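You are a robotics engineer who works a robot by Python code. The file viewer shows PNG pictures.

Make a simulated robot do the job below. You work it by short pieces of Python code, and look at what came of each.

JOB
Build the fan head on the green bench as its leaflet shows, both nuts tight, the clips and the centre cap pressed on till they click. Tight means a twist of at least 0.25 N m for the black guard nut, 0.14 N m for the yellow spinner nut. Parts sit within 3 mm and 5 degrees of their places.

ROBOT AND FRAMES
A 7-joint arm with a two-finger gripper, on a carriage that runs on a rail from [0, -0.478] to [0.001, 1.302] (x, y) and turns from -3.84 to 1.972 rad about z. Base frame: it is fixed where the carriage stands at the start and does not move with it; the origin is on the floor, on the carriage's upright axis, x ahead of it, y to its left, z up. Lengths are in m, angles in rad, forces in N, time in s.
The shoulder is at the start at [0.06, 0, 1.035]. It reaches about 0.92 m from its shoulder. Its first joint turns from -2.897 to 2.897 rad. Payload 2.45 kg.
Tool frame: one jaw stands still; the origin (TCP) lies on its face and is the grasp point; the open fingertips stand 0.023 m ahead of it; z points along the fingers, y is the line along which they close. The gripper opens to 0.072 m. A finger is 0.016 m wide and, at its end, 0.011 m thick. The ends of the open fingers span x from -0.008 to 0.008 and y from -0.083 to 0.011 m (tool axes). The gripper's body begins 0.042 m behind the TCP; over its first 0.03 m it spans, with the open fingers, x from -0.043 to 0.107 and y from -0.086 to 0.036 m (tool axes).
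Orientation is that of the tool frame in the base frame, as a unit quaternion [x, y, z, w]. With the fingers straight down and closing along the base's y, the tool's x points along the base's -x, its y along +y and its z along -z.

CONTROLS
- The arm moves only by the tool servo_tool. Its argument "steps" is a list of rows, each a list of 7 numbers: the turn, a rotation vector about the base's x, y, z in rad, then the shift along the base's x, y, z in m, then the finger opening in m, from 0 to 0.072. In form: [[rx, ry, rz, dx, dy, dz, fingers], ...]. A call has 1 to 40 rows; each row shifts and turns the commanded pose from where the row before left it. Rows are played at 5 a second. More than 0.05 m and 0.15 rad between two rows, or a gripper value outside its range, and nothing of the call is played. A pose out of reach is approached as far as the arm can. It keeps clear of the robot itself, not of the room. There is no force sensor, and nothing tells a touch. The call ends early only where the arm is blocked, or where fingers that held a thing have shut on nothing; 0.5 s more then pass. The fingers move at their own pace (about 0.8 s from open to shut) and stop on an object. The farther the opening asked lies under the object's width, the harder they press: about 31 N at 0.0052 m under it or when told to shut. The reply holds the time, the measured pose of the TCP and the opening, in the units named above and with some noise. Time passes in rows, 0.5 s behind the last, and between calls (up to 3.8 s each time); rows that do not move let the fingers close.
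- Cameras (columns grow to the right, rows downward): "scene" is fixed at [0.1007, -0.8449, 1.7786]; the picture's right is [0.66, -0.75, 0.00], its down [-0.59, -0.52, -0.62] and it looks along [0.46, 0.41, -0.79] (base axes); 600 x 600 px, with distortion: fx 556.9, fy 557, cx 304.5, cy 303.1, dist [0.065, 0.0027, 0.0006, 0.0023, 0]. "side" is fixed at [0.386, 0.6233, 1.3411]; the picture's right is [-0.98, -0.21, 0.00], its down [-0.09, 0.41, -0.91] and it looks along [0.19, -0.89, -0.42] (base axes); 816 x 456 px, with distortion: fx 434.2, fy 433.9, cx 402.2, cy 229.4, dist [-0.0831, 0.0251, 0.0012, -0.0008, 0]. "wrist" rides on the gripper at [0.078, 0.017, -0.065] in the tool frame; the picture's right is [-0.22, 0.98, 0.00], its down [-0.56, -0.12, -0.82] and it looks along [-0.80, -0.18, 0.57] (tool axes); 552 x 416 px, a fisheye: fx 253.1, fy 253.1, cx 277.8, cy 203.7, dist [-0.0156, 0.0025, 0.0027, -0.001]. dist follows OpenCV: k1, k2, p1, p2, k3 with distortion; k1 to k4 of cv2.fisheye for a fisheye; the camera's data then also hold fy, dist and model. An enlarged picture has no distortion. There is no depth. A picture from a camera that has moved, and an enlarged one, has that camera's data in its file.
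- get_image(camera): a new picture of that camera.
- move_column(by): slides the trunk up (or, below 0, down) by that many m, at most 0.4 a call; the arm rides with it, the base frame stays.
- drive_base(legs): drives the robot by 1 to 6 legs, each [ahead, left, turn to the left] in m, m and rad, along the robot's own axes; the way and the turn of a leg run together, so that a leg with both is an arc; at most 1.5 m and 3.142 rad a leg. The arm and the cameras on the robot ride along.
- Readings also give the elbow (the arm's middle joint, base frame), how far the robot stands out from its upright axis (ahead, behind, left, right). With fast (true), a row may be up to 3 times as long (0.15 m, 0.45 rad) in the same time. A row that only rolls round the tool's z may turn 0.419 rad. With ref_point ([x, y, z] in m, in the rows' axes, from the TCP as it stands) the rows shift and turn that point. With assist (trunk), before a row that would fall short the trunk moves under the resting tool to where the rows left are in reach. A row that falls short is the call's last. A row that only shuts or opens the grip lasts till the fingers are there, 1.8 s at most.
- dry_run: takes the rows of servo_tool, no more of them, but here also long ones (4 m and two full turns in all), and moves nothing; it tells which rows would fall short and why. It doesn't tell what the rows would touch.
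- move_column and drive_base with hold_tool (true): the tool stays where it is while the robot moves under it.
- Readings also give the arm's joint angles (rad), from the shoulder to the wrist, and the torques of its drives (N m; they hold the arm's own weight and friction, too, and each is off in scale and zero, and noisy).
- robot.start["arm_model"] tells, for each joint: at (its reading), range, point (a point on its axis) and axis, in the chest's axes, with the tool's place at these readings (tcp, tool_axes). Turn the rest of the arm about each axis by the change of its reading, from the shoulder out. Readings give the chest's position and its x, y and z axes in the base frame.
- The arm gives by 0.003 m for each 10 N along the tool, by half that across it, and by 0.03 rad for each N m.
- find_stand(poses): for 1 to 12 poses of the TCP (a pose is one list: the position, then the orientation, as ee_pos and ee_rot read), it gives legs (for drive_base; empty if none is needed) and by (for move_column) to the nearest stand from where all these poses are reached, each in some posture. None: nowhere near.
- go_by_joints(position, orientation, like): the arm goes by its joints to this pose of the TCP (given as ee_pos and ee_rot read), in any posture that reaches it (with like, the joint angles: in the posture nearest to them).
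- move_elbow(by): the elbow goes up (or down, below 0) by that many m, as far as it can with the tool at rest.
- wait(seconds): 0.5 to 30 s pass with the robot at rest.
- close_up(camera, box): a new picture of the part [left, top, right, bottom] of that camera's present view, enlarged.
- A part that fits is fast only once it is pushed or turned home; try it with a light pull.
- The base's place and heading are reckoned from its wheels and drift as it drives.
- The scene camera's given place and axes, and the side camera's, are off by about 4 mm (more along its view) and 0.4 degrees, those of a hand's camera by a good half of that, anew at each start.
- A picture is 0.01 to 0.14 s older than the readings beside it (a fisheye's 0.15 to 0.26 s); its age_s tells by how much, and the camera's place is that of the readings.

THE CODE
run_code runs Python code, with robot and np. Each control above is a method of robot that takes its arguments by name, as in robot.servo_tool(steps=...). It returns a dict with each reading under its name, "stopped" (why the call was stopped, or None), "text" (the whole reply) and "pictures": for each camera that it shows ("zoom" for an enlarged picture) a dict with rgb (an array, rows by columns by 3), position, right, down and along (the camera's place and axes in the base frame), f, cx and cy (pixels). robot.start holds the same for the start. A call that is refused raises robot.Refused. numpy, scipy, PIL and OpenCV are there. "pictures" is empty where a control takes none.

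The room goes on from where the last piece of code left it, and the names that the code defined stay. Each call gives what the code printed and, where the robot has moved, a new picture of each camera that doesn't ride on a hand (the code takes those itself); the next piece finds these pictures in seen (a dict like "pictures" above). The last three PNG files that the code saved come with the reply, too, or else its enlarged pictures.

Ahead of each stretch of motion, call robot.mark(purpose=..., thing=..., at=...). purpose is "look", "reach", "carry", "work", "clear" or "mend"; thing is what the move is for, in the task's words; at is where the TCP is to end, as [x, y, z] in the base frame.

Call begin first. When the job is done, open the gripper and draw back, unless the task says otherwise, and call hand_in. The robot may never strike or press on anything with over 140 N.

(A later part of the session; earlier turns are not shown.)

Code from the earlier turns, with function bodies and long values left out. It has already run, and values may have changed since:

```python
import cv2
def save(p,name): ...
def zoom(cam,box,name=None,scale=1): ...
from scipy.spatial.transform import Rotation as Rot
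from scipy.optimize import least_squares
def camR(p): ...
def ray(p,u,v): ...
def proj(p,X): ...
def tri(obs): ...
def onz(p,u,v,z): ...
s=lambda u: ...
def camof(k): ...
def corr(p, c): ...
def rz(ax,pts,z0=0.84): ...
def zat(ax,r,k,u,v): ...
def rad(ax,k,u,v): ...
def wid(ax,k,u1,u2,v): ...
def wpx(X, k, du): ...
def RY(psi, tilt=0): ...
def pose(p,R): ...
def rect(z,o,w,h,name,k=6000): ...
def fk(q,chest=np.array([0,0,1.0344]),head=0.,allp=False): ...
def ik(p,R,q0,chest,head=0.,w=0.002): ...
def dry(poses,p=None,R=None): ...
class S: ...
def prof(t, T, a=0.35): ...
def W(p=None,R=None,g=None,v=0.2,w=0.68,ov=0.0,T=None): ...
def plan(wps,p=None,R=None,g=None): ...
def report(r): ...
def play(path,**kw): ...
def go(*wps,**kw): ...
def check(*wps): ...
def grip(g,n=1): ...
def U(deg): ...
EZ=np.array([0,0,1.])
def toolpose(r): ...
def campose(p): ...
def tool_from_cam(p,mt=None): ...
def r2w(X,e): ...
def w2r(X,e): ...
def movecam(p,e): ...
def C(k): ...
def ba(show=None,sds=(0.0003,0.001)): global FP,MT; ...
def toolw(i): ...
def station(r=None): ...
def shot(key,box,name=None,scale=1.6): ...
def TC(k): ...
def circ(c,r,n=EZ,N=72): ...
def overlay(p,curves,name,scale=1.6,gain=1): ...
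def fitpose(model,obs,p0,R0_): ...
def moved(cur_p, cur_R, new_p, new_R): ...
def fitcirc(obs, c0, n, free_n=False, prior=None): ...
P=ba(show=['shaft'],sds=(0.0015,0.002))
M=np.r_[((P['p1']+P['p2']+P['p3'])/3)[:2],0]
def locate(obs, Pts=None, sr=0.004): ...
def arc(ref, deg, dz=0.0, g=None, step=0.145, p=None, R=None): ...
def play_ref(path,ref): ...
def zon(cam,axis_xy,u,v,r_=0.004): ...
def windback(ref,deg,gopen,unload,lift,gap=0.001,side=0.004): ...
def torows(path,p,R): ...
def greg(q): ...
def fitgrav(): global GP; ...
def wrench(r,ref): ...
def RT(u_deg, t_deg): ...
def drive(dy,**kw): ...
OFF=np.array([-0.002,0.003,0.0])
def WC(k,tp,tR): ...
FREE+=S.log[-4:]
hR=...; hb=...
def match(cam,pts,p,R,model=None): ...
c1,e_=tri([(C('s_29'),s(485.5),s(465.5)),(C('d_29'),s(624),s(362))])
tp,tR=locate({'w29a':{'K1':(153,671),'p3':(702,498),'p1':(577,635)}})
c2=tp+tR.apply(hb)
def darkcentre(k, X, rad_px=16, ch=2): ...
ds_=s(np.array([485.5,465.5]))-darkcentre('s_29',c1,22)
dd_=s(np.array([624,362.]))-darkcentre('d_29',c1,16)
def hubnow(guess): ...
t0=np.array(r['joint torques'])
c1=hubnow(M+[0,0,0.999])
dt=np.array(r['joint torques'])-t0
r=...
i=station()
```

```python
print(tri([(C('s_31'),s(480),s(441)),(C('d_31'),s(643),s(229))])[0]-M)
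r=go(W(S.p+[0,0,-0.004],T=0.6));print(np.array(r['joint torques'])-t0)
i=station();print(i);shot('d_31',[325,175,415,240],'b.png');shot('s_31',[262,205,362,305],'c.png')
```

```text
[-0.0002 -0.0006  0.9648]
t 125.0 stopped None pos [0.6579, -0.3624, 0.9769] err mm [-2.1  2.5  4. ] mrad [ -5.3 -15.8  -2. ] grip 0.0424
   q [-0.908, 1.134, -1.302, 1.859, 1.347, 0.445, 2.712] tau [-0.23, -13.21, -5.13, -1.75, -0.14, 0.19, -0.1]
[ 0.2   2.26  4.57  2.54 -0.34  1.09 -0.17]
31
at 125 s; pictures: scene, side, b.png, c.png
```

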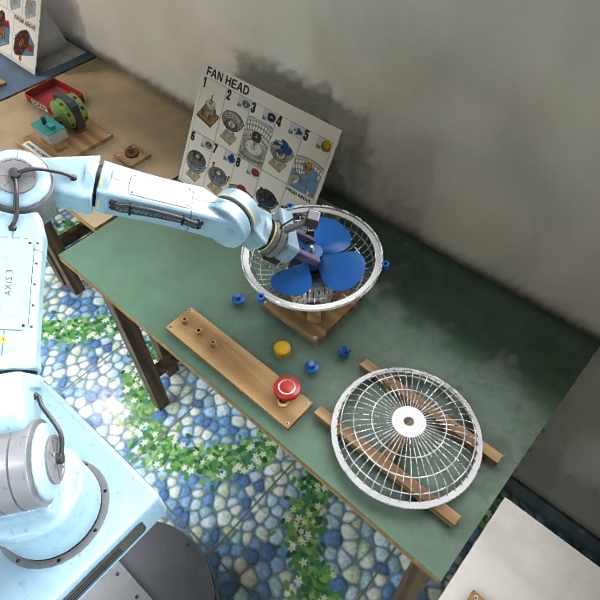

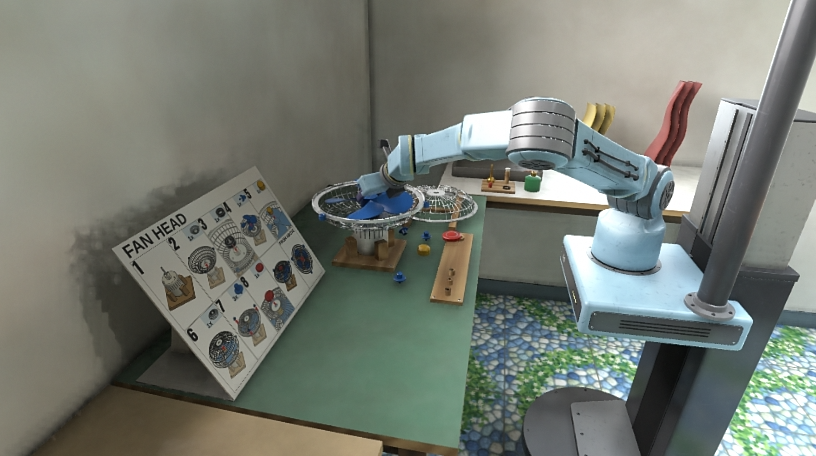

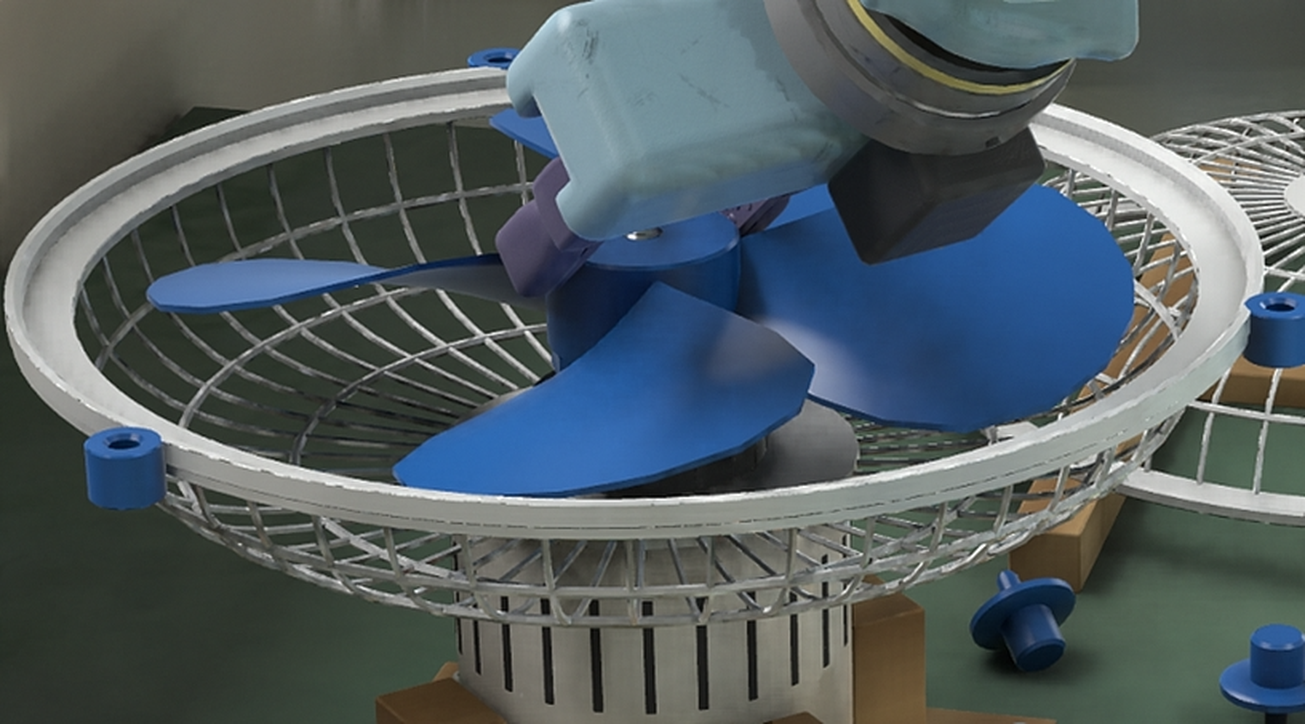

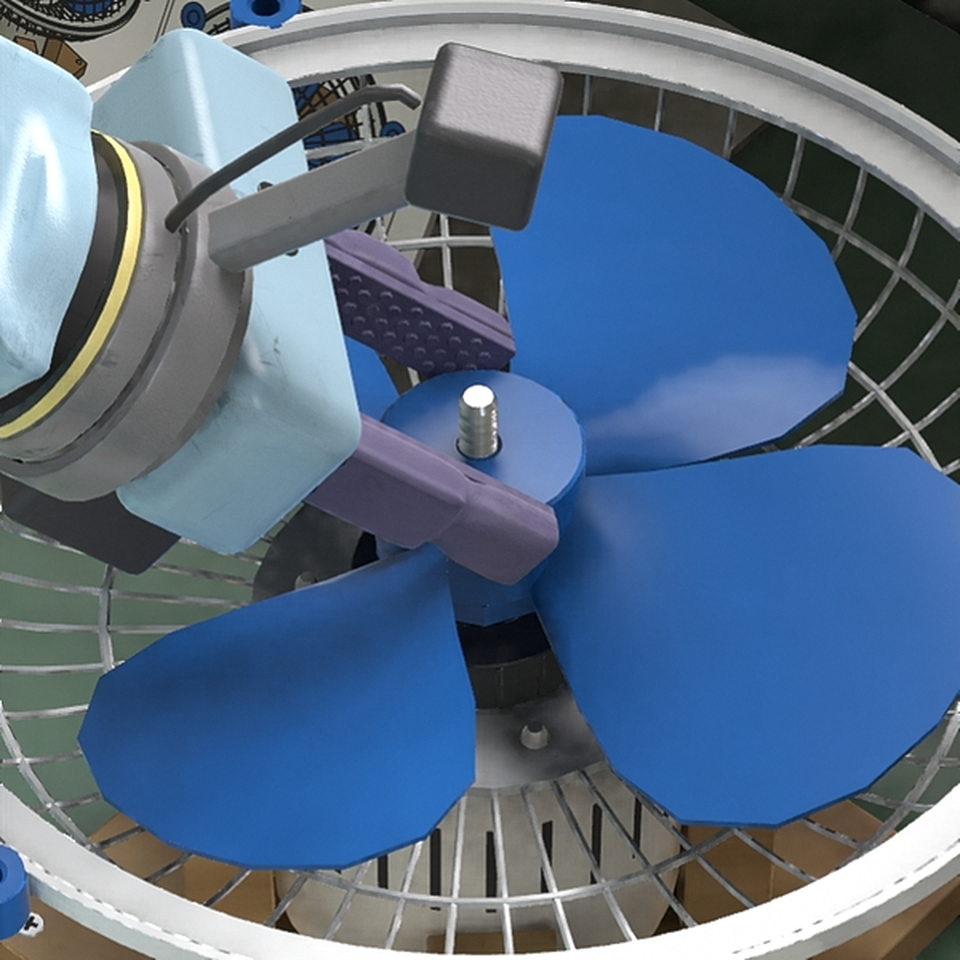

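```python
def sdbox(X,lo,hi):
    lo=np.array(lo);hi=np.array(hi);q=np.abs(X-(lo+hi)/2)-(hi-lo)/2;return np.linalg.norm(np.maximum(q,0),axis=1)+np.minimum(q.max(1),0)
def sdcyl(X,r_,z0,z1):
    q=np.c_[np.hypot(X[:,0],X[:,1])-r_,np.abs(X[:,2]-(z0+z1)/2)-(z1-z0)/2];return np.linalg.norm(np.maximum(q,0),axis=1)+np.minimum(q.max(1),0)
def sdcap(X,a,b,r_):
    t=np.clip((X-a)@(b-a)/((b-a)@(b-a)),0,1);return np.linalg.norm(X-a-np.outer(t,b-a),axis=1)-r_
def handsd(X,g):
    return {'F':sdbox(X,[-.009,0,-.042],[.009,.013,.0236]),'M':sdbox(X,[-.009,-g-.013,-.042],[.009,-g,.0236]),'body':sdbox(X,[-.025,-.086,-.076],[.025,.036,-.042]),
     'box':sdbox(X,[-.043,-.02,-.087],[-.02,.02,-.047]),'flange':sdcyl(X,.041,-.112,-.075),'cam':np.minimum(np.linalg.norm(X-[.09,.02,-.073],axis=1)-.022,sdcap(X,np.array([.03,.007,-.1]),np.array([.09,.02,-.085]),.012)),
     'wrist':np.minimum(sdcyl(X,.046,-.18,-.11),np.linalg.norm(X-[0,0,-.1816],axis=1)-.06)}
def disc(c,r_,n=4): return np.vstack([circ(c,r_*k/n,N=int(12+r_*k/n*600)) for k in range(n+1)])
def boxpts(lo,hi,st=0.01): return np.array([[x,y,hi[2]] for x in np.linspace(lo[0],hi[0],int((hi[0]-lo[0])/st)+2) for y in np.linspace(lo[1],hi[1],int((hi[1]-lo[1])/st)+2)])
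yn,e=tri([(C('s_cap'),s(212),s(268)),(C('d_strip'),s(527.5),s(257))]);print(yn)
yn=fitcirc([(C('d_small'),0.0172,0,[(433,472),(657,478),(545,519)]),(C('s_cap'),0.0172,0,[(132,268),(293,268),(212,334)])],yn,EZ);print('yellow shoulder',yn)
cC=tri([(C('s_clipC'),s(695),s(366)),(C('d_small'),s(191),s(152))])[0];print(cC)
OB={'rim':np.vstack([circ(M+[0,0,z],r_,N=200) for r_,z in [(.141,.959),(.141,.951),(.127,.954),(.1254,.931),(.107,.917),(.08,.911)]]),
 'sock':np.vstack([circ(P[k]-[0,0,dz],0.008,N=12) for k in ['K1','K2','K3'] for dz in [0,0.011]]),
 'blade':np.vstack([disc(M+[0,0,.964],.11),disc(M+[0,0,.978],.004,1)]),
 'motor':np.vstack([boxpts([.598,-.432,0],[.758,-.271,.812])]+[circ(M+[0,0,z],.07) for z in [.83,.862]]),
 'bench':boxpts([.392,-.87,0],[.99,.2,.798],0.012),'strip':np.vstack([boxpts([.419,-.517,0],[.491,-.164,.808])]+[disc(P[t],.007,1) for t in ['t1','t2','t3']]),
 'cap':disc(P['cap']+[0,0,.001],.026),'clipA':np.vstack([disc(P['clipA'],.007,1),disc(P['clipA']-[0,0,.012],.0145,2)]),'clipB':np.vstack([disc(P['clipB'],.007,1),disc(P['clipB']-[0,0,.012],.0145,2)]),
 'clipC':np.vstack([disc(cC+[0,0,.012],.012,2),disc(cC,.016,2)]),
 'front':np.vstack([circ([P['fc'][0],P['fc'][1],z],r_,N=120) for r_,z in [(.136,.82),(.12,.84),(.097,.856),(.065,.861),(.03,.863)]])}
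def clear(path,skip=(),arm=True,top=8):
    best={};q=np.array(S.last['joint angles']);ch=np.array(S.last['chest position'])
    for n,(p,R,g) in enumerate(path):
        if arm: q,e=ik(p,R,q,ch,0.0087);pts=fk(q,ch,0.0087,allp=True)[2]
        for o,X in OB.items():
            if o in skip: continue
            d=handsd(R.inv().apply(X-p-OFF),g)
            if arm: d['fore']=sdcap(X,pts[3],pts[5],.05);d['upper']=sdcap(X,pts[1],pts[3],.07)
            for k,v in d.items():
                if v.min()<best.get((o,k),(1,))[0]: best[o,k]=(v.min(),n)
    print('clearances mm:',[(k,round(v[0]*1000),v[1]) for k,v in sorted(best.items(),key=lambda x:x[1][0])[:top]],'q end',np.round(q,2))
Ry=RY(25,-30);CP=np.array([0.008,0,0.0236])
YT=CP+Ry.inv().apply(np.array([0,0,0.0105])+0.003*U(25))+[0,-0.0188,0]   # the nut's shoulder centre in the tool frame
OFF=np.array([-0.002,0.0035,0.0])
py=yn-Ry.apply(YT)-OFF;zt=Ry.apply(EZ)
yv=S.R.apply([0,1,0]);pa=S.p+yv*0.003+[0,0,0.07]
path1=[(S.p+[0,0,0.002],S.R,0.0),(S.p+[0,0,0.002],S.R,0.051)]+plan([W(S.p+yv*0.003+[0,0,.003],T=0.4),W(pa,v=0.15,ov=0.2)],S.p+[0,0,0.002],S.R,0.051)
path2=plan([W([0.54,-0.39,1.05],RY(-100),0.046,w=0.73),W(py-zt*0.21,Ry,w=0.73,ov=0.6),W(py-zt*0.035,v=0.15,ov=0.5)],pa,S.R,0.051)
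clear(path1+path2);print(len(path2),robot.dry_run(steps=torows((path1+path2)[1::2],S.p,S.R))['text'])
clear([(py,Ry,0.046)],arm=False)
```

```text
[ 0.5426 -0.3893  0.8106]
  circle res mm [ 0.28  0.35 -0.07 -0.    0.05 -0.05]
yellow shoulder [ 0.5424 -0.3898  0.8124]
[ 0.6207 -0.4939  0.8113]
clearances mm: [(('blade', 'F'), -6, 0), (('blade', 'M'), 0, 3), (('blade', 'box'), 11, 0), (('blade', 'body'), 21, 0), (('clipB', 'M'), 24, 47), (('sock', 'box'), 24, 47), (('rim', 'box'), 26, 47), (('strip', 'F'), 30, 47)] q end [ 0.2   0.69 -0.01  2.29  2.15  0.47 -2.99]
40 every row is in reach
clearances mm: [(('bench', 'M'), 5, 0), (('bench', 'F'), 5, 0), (('strip', 'cam'), 15, 0), (('clipB', 'M'), 19, 0), (('bench', 'cam'), 25, 0), (('sock', 'wrist'), 26, 0), (('rim', 'wrist'), 26, 0), (('strip', 'F'), 28, 0)] q end [-0.91  1.13 -1.3   1.86  1.35  0.44  2.71]
at 125 s; pictures: scene, side
```

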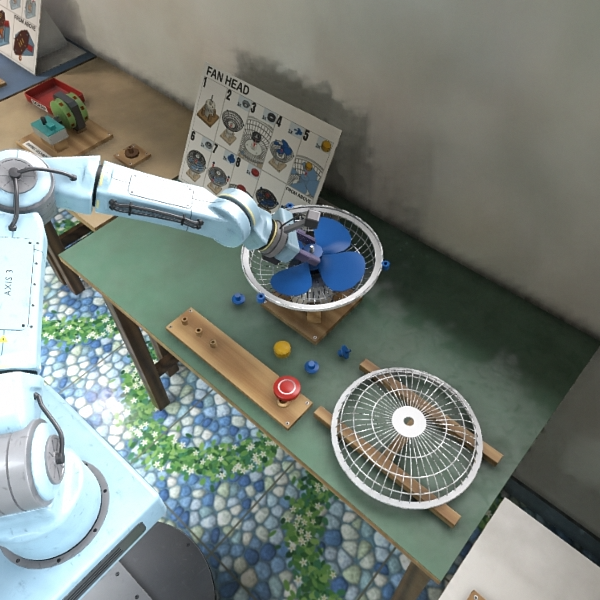

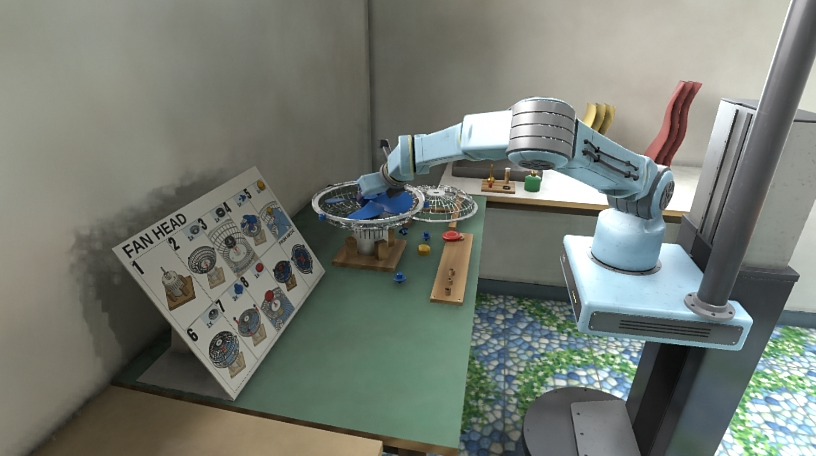

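```python
robot.mark(purpose='clear',thing='blade',at=pa.tolist())
r=play(path1)
robot.mark(purpose='reach',thing='yellow spinner nut',at=py.tolist())
r=play(path2);print(r['elbow'])
i=station();print(i);shot('w32a',[130,30,350,250]);shot('d_32',[385,205,485,275],'b.png');shot('s_32',[240,180,400,340],'c.png')
overlay(TC('w32a'),[circ(YT+[0,0,0.035],0.0172,Ry.inv().apply(EZ))],'a.png')
```

```text
t 127.1 stopped None pos [0.6558, -0.3658, 1.0436] err mm [-2.3  1.4  0.7] mrad [-5.2 -4.4 -3.7] grip 0.0506
   q [-0.941, 1.08, -1.438, 1.817, 1.096, 0.593, 2.813] tau [-0.57, -14.62, -8.97, -4.73, 0.21, -0.8, 0.12]
t 135.6 stopped None pos [0.5113, -0.3863, 0.8573] err mm [-2.2  0.7  0.7] mrad [1.6 8.2 2.8] grip 0.0475
   q [0.079, 0.682, -0.159, 2.292, 2.007, 0.545, -2.859] tau [0.24, -13.99, -0.79, -3.6, 0.08, 0.38, -0.21]
[0.344, -0.3767, 1.3262]
32
at 136 s; pictures: scene, side, b.png, c.png, a.png
```

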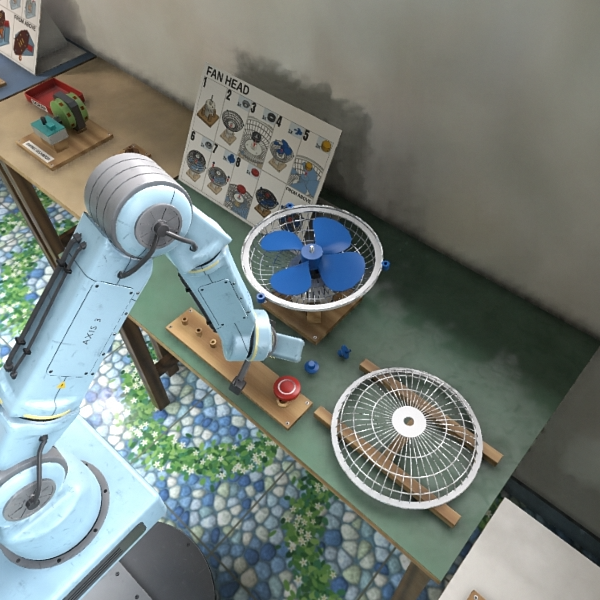

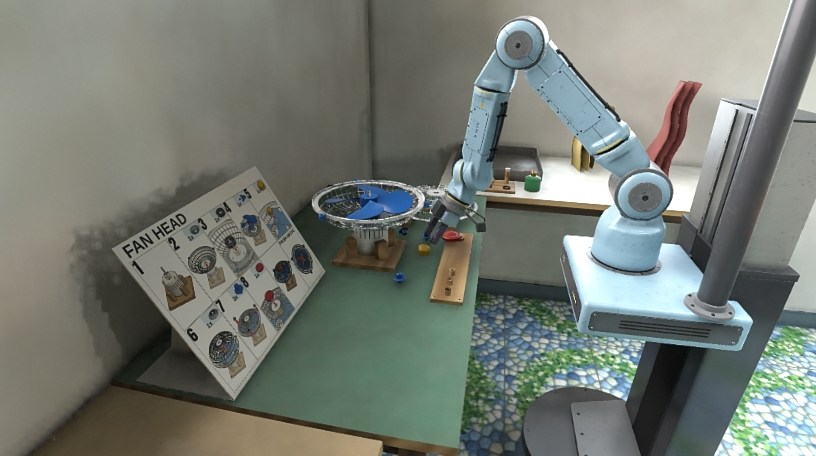

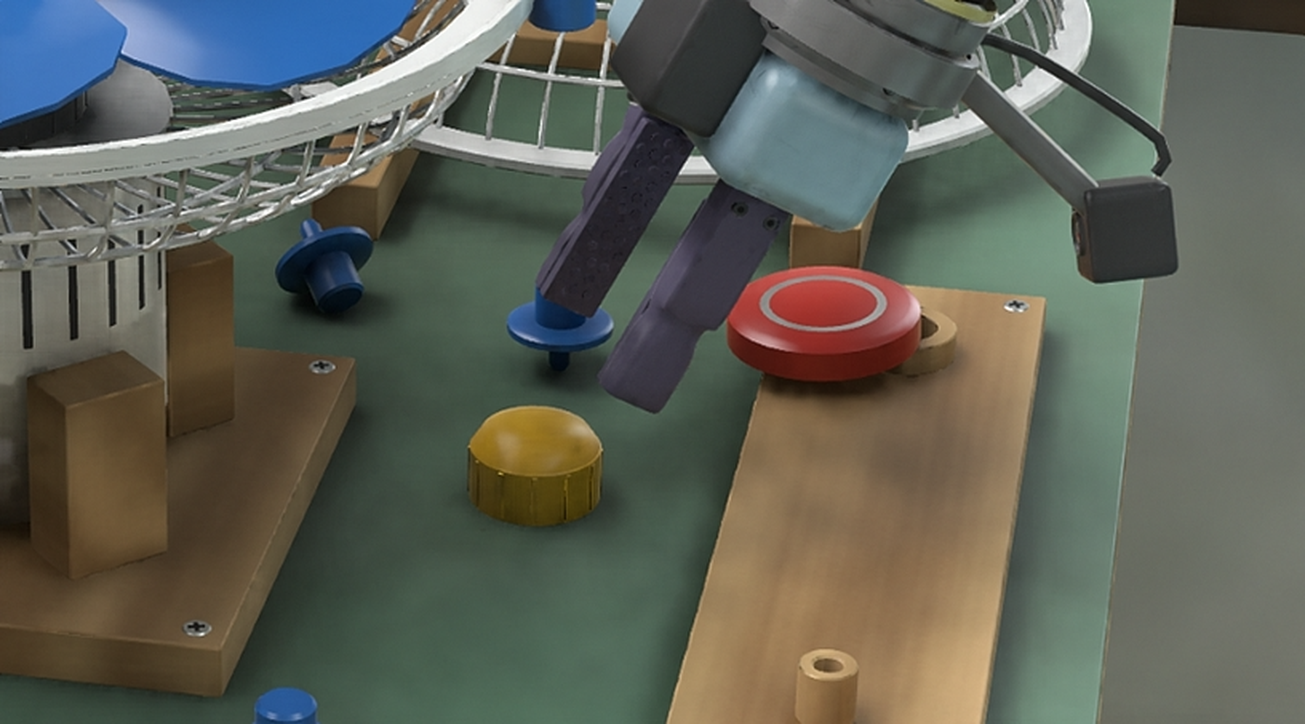

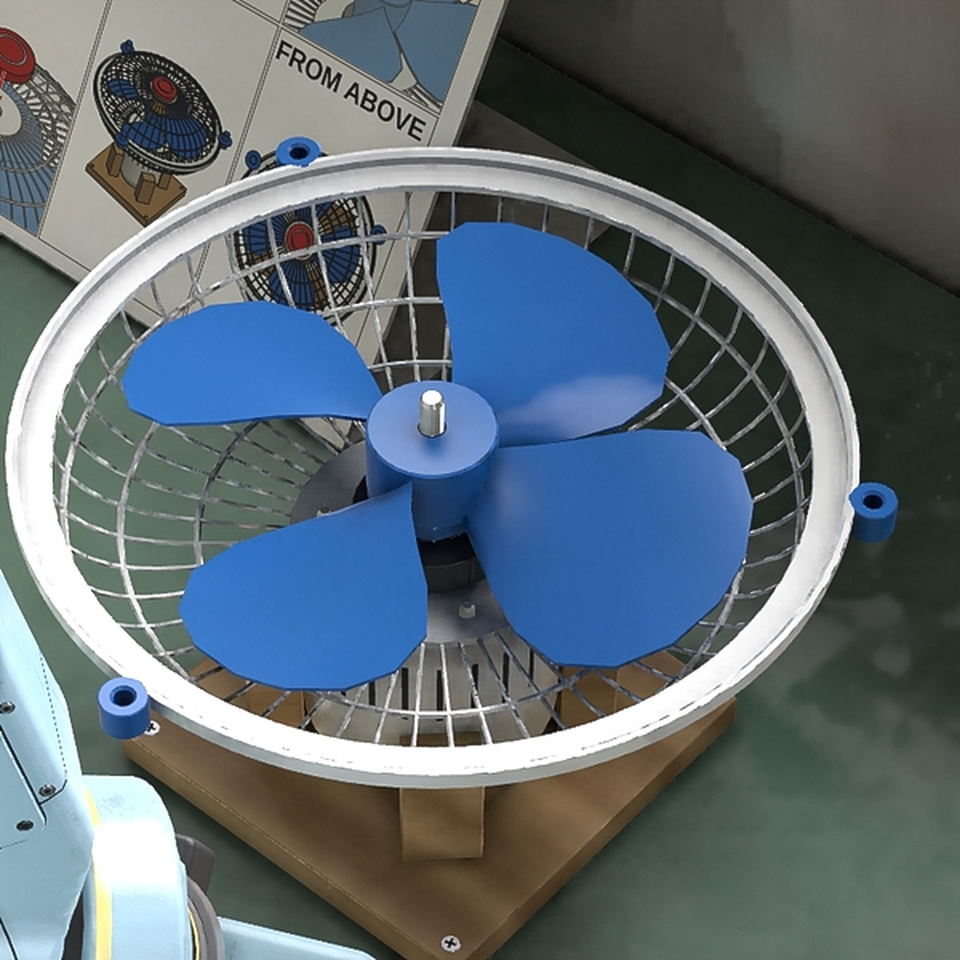

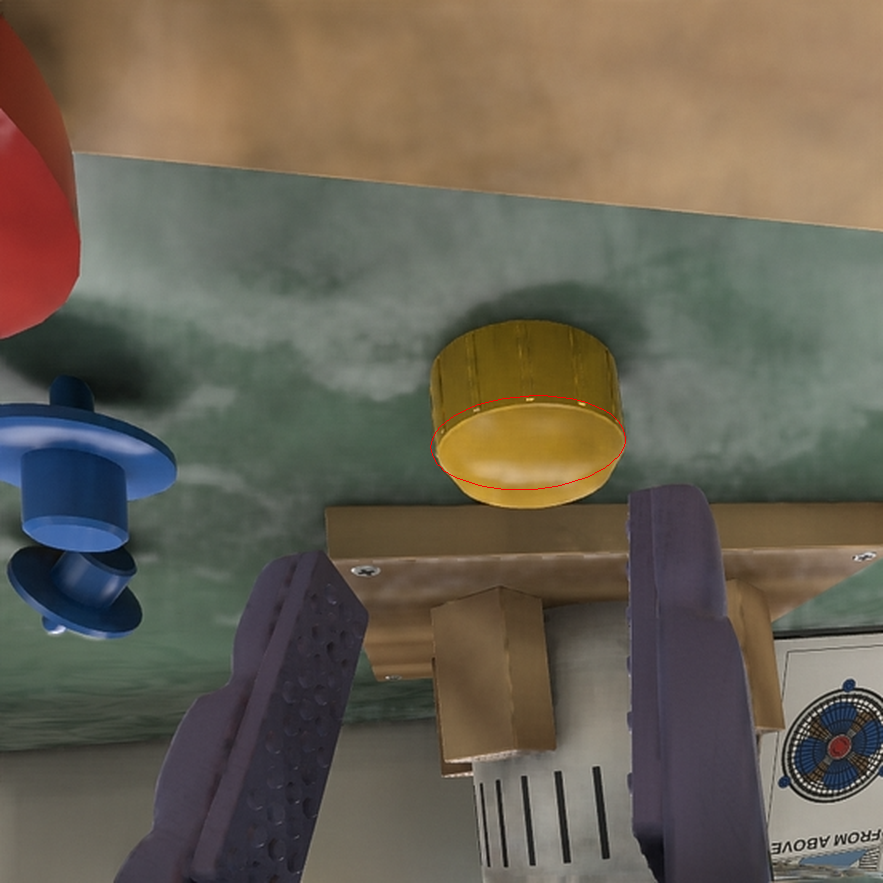

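```python
tp,tR=locate({'w32a':{'mB':(366,571),'mA':(864,557),'clipB':(74,537)}});d=tR.inv().apply(yn-tp)-YT;print(tp-S.p,d)
assert np.linalg.norm(d-[0,0,0.035])<0.005
r=play(check(W(S.p+S.R.apply(d),v=0.05)))
i=station();print(i);shot('w33a',[130,30,350,250]);shot('d_33',[385,205,485,275],'b.png')
overlay(TC('w33a'),[circ(YT,0.0172,Ry.inv().apply(EZ))],'a.png')
```

```text
locate res [-1.  -0.   0.5 -0.1  0.4  0.1 -0.2  0.2  0.1]
[-0.0039  0.0031  0.0008] [-0.0016 -0.0007  0.0366]
7 rows: every row is in reach
t 137.4 stopped None pos [0.5285, -0.3789, 0.8266] err mm [-3.1  0.4  0.8] mrad [-0.3  7.7  2.3] grip 0.0475
   q [-0.009, 0.785, -0.23, 2.231, 2.03, 0.614, -2.862] tau [-0.69, -14.93, -1.28, -2.42, 0.12, 0.46, -0.23]
33
at 137 s; pictures: scene, side, b.png, a.png
```

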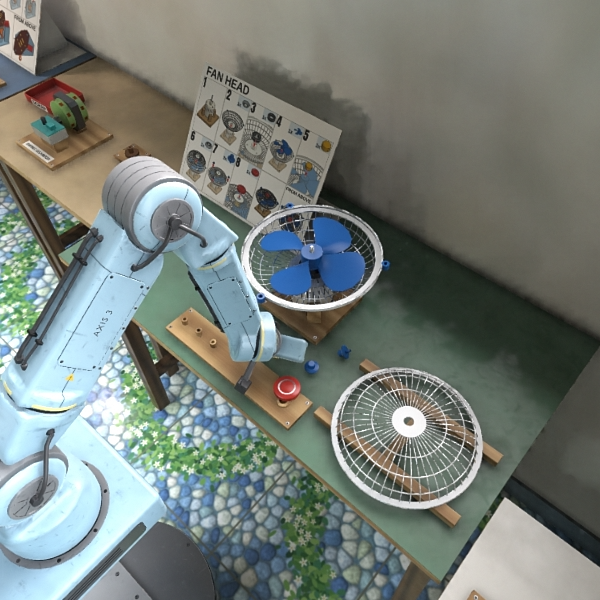

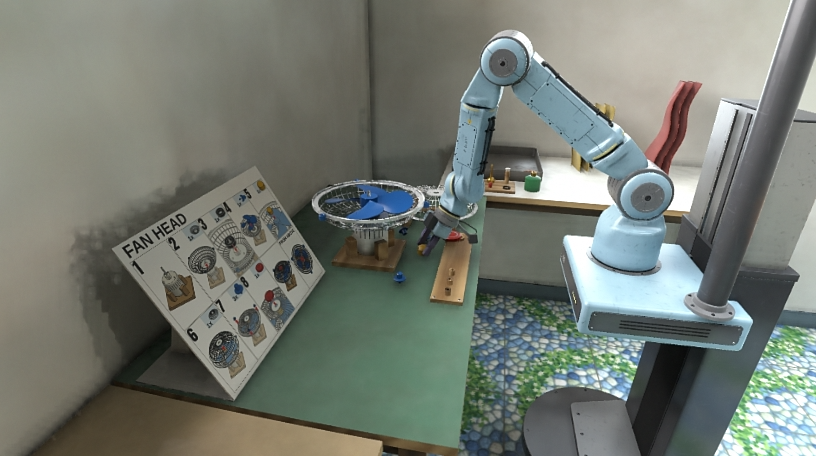

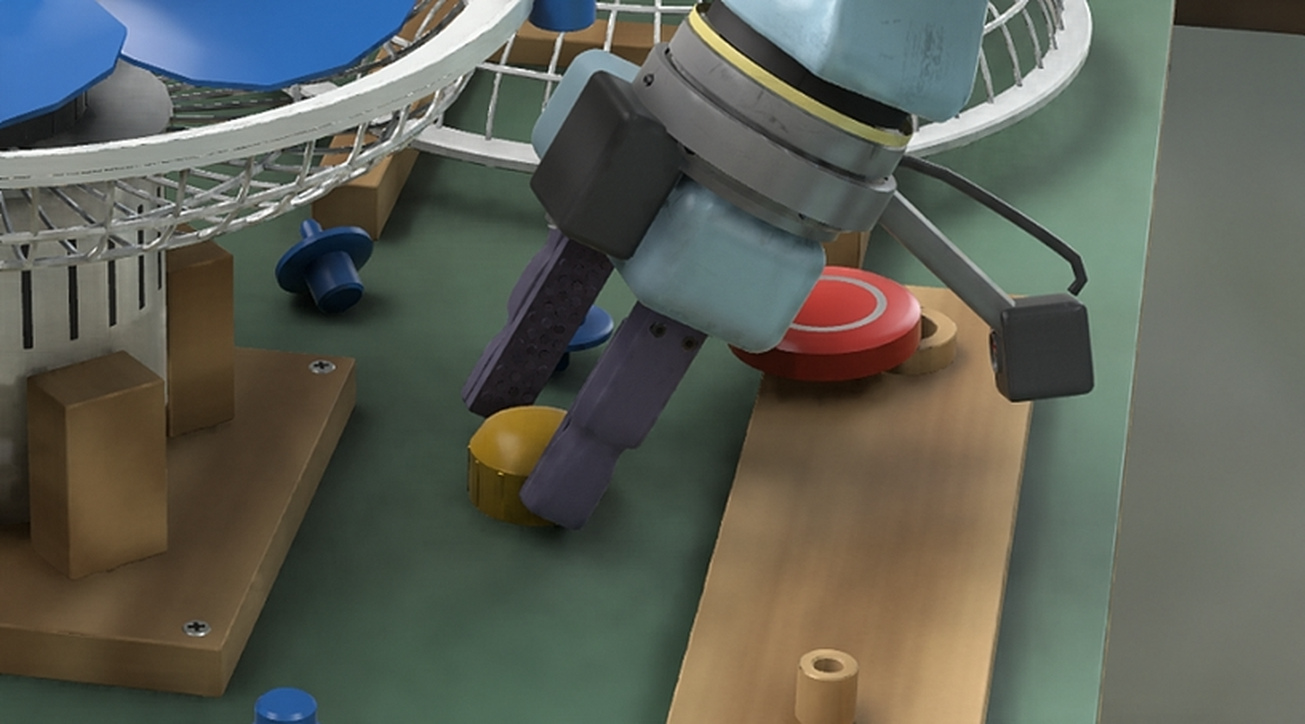

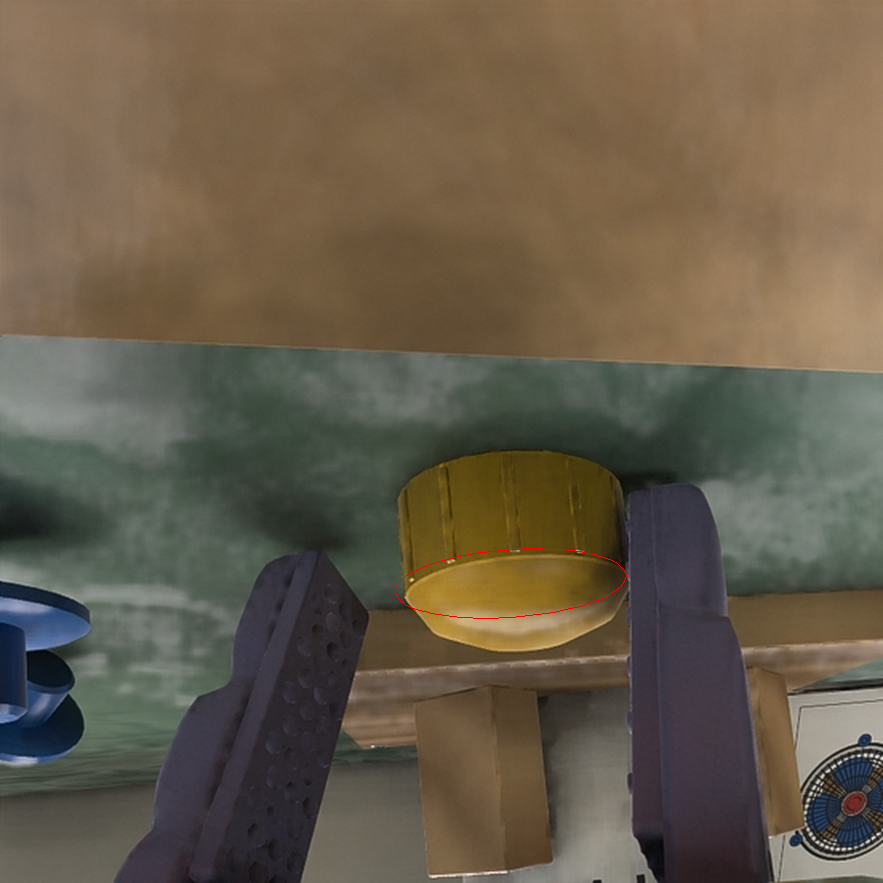

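```python
FREE+=S.log[-3:]
r=grip(0.0)
YT=YT+[0,0.002,0]
Ry2=RY(50,-30);OFF=np.array([-0.003,0.003,0.0005])
ph=M+[0,0,0.9778+0.0143+0.005]-Ry2.apply(YT)-OFF
robot.mark(purpose='carry',thing='yellow spinner nut',at=(ph-[0,0,0.014]).tolist())
path=check(W(S.p-zt*0.235,v=0.2),W(ph+[0,0,0.018],Ry2,v=0.2,ov=0.45),W(ph,v=0.05,ov=0.3));clear(path)
print(min(np.linalg.norm(np.vstack([OB['rim'],OB['sock'],OB['blade'][:-20]])-(a+b.apply(YT)),axis=1).min() for a,b,g in path))
```

```text
t 138.2 stopped None pos [0.5285, -0.3789, 0.8267] err mm [-3.1  0.4  0.9] mrad [-0.3  7.7  2.3] grip 0.0319
   q [-0.009, 0.785, -0.23, 2.231, 2.032, 0.614, -2.862] tau [-0.2, -14.55, -1.08, -2.86, 0.06, 0.42, -0.15]
19 rows: every row is in reach
clearances mm: [(('bench', 'M'), 6, 0), (('bench', 'F'), 8, 0), (('blade', 'M'), 8, 18), (('blade', 'F'), 16, 18), (('strip', 'cam'), 17, 0), (('sock', 'box'), 24, 1), (('rim', 'box'), 25, 1), (('sock', 'wrist'), 26, 0)] q end [-0.02  0.65 -0.24  1.61  0.62  0.93 -1.85]
0.019077735714701633
at 138 s; pictures: scene, side
```

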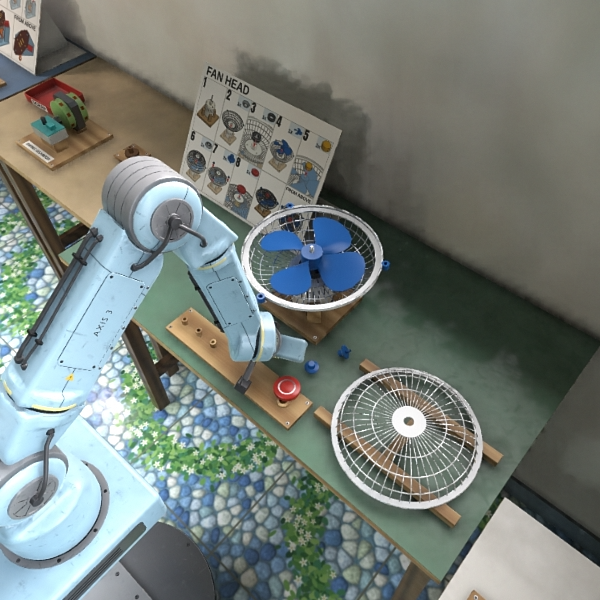

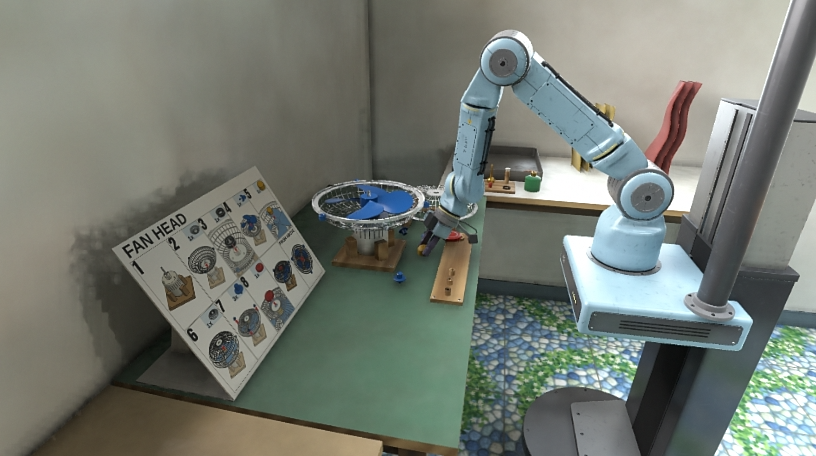

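```python
r=play(path)
i=station();print(i);shot('w34a',[170,90,320,240]);shot('d_34',[330,160,410,215],'b.png');shot('s_34',[262,195,362,295],'c.png')
overlay(TC('w34a'),[circ(YT,0.0172,Ry.inv().apply(EZ))],'a.png')
```

```text
t 142.3 stopped None pos [0.6615, -0.3465, 1.013] err mm [-2.   3.2  2.5] mrad [-7.5  8.7  1.5] grip 0.0319
   q [0.023, 0.634, -0.161, 1.611, 0.557, 0.906, -1.789] tau [-0.48, -16.35, -0.73, -7.71, 0.27, -0.18, -0.12]
34
at 142 s; pictures: scene, side, b.png, c.png, a.png
```

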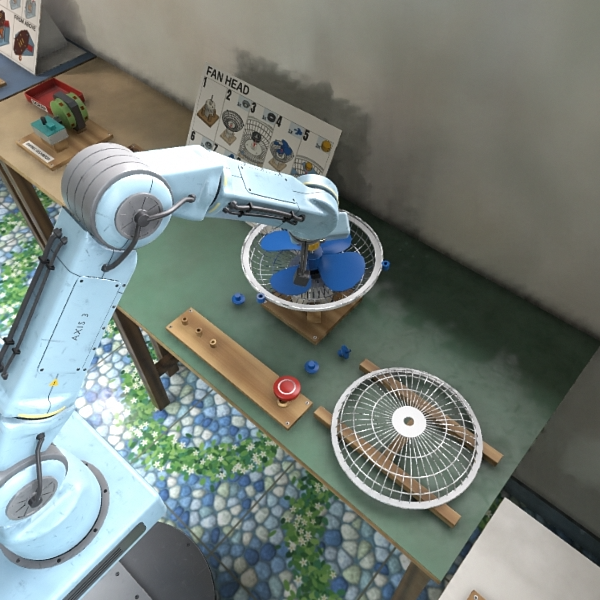

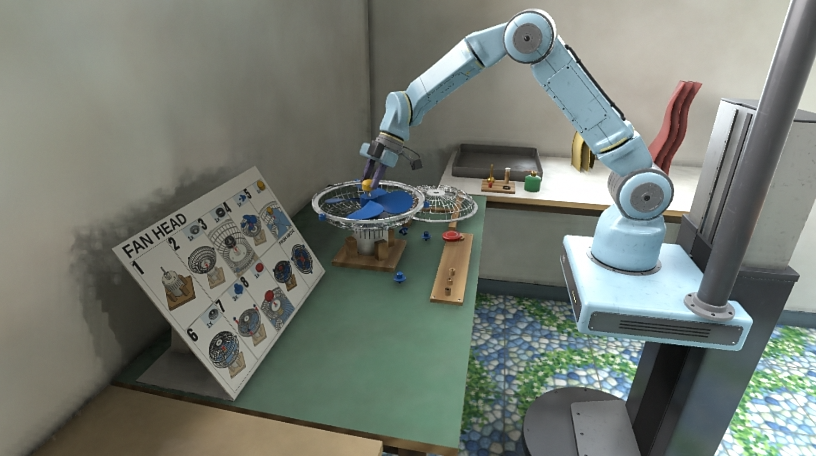

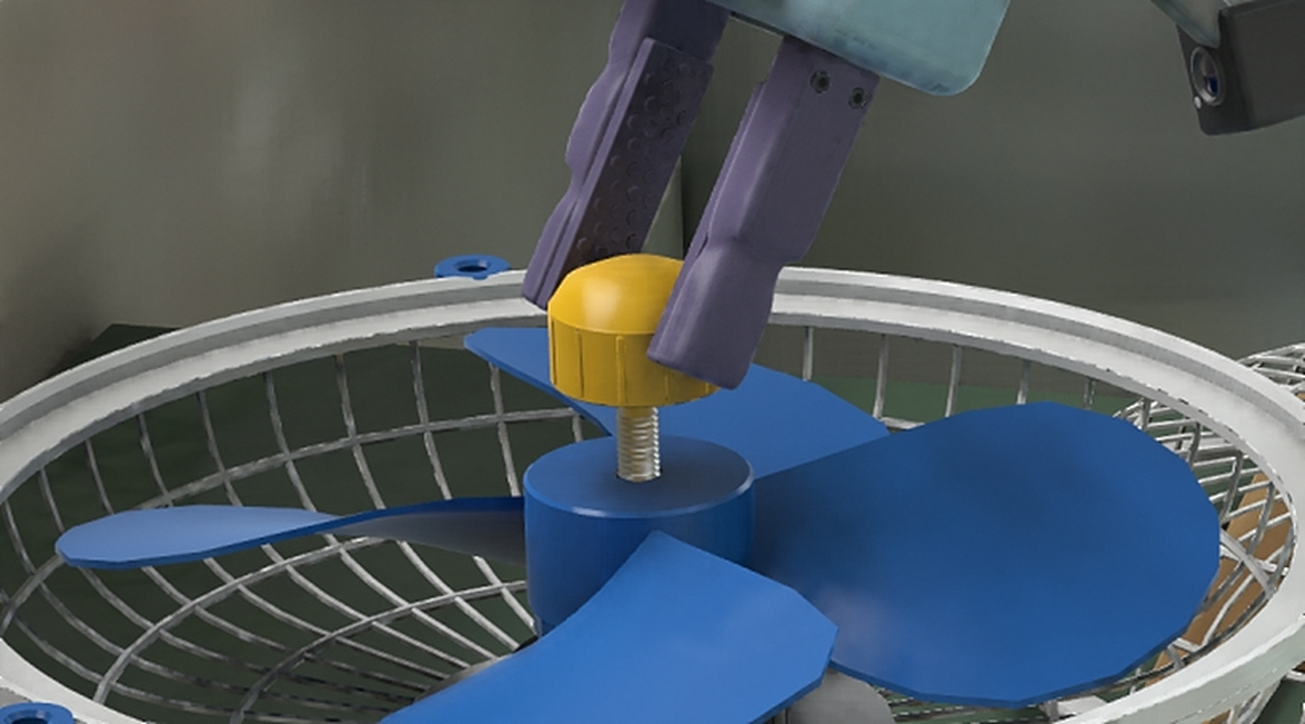

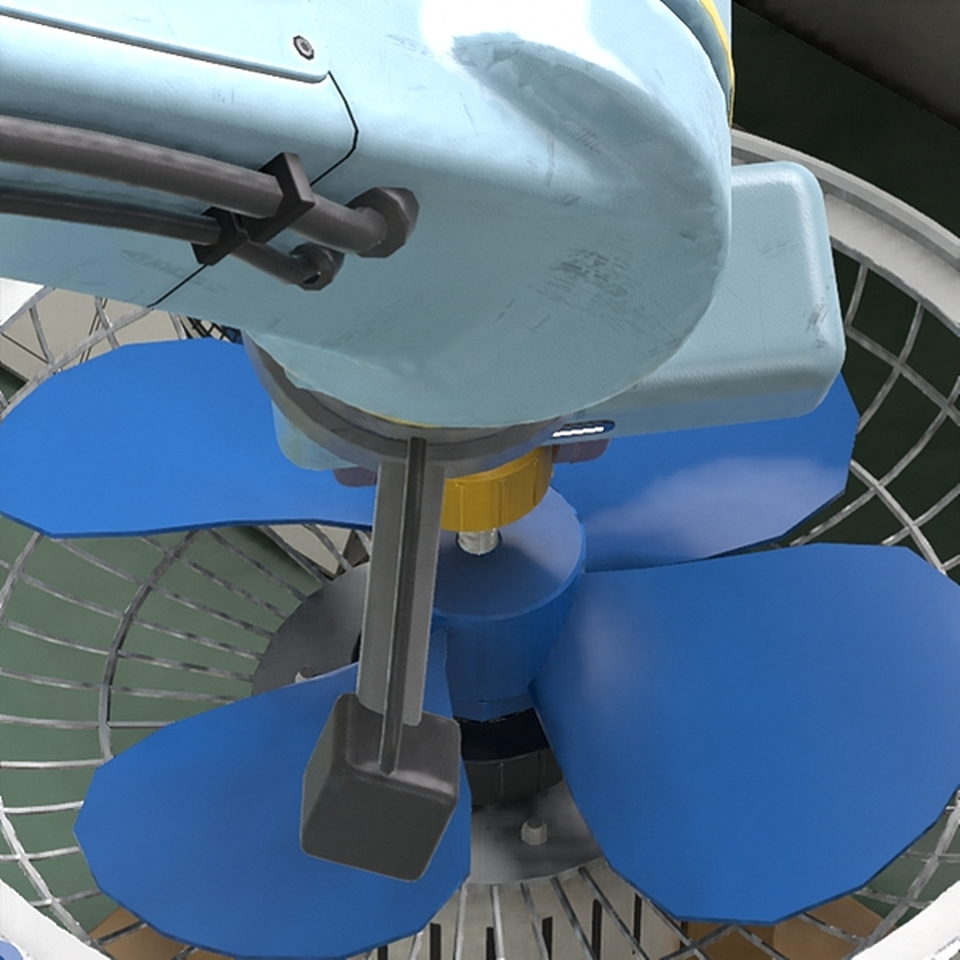

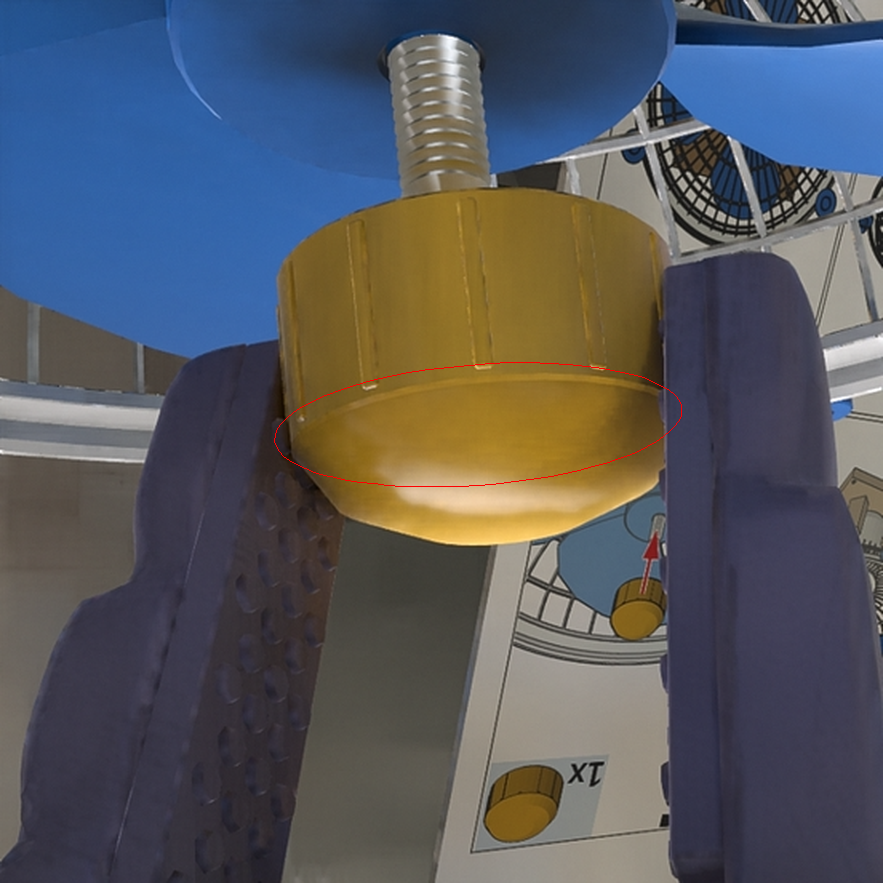

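```python
tR=Rot.from_quat(r['ee_rot'])
def sdist(cam,ax,u,v):
    o,d=ray(cam,s(u),s(v)); e=ax[:2]-o[:2]; return (e[0]*d[1]-e[1]*d[0])/np.linalg.norm(d[:2])
def res(x):
    c=M+x[:3];R_=x[3];cw=WC('w34a',c-tR.apply(YT+[0,x[4],0]),tR)
    r_=[abs(sdist(cw,c,277,290))-R_,abs(sdist(cw,c,289,420))-R_,(sdist(cw,M,392,110)+sdist(cw,M,486,110))/2,(sdist(cw,M,400,180)+sdist(cw,M,491,180))/2,
        abs(sdist(C('d_34'),c,549,330))-R_,abs(sdist(C('d_34'),c,550.5,370))-R_,abs(sdist(C('s_34'),c,551,470))-R_,R_-0.0171,x[4]*0.5]
    for cam,u,v,dz in [(C('d_34'),640,406,-0.0143),(C('s_34'),478,532,-0.0143),(C('d_34'),620,333,0)]:
        r_.append(0.5*(np.linalg.norm(onz(cam,s(u),s(v),c[2]+dz)[:2]-c[:2])-R_))
    return np.array(r_)*1000
o=least_squares(res,[0,0,0.998,0.017,0],x_scale=0.001);print(o.x,o.fun)
```

```text
[-0.0015  0.0014  0.9983  0.0169  0.0009] [ 0.0077 -0.0945  0.092   0.0616 -0.0101  0.005  -0.1449 -0.2484  0.4508 -0.0227 -0.0338  0.0334]
at 142 s; pictures: none, as the robot has not moved
```

```python
YT=YT+[0,0.0008,0]
r=go(W(S.p+[0.0015,-0.0014,-0.0055],T=0.8))
i=station();print(i);shot('w35a',[170,90,320,240],'a.png');shot('d_35',[330,160,410,215],'b.png')
```

```text
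t 143.4 stopped None pos [0.6624, -0.3491, 1.0077] err mm [-2.6  2.   2.7] mrad [-5.5 10.2 -0.6] grip 0.0319
   q [0.03, 0.646, -0.157, 1.607, 0.562, 0.899, -1.796] tau [-0.09, -16.4, -0.46, -8.06, 0.32, -0.11, -0.2]
35
at 143 s; pictures: scene, side, a.png, b.png
```

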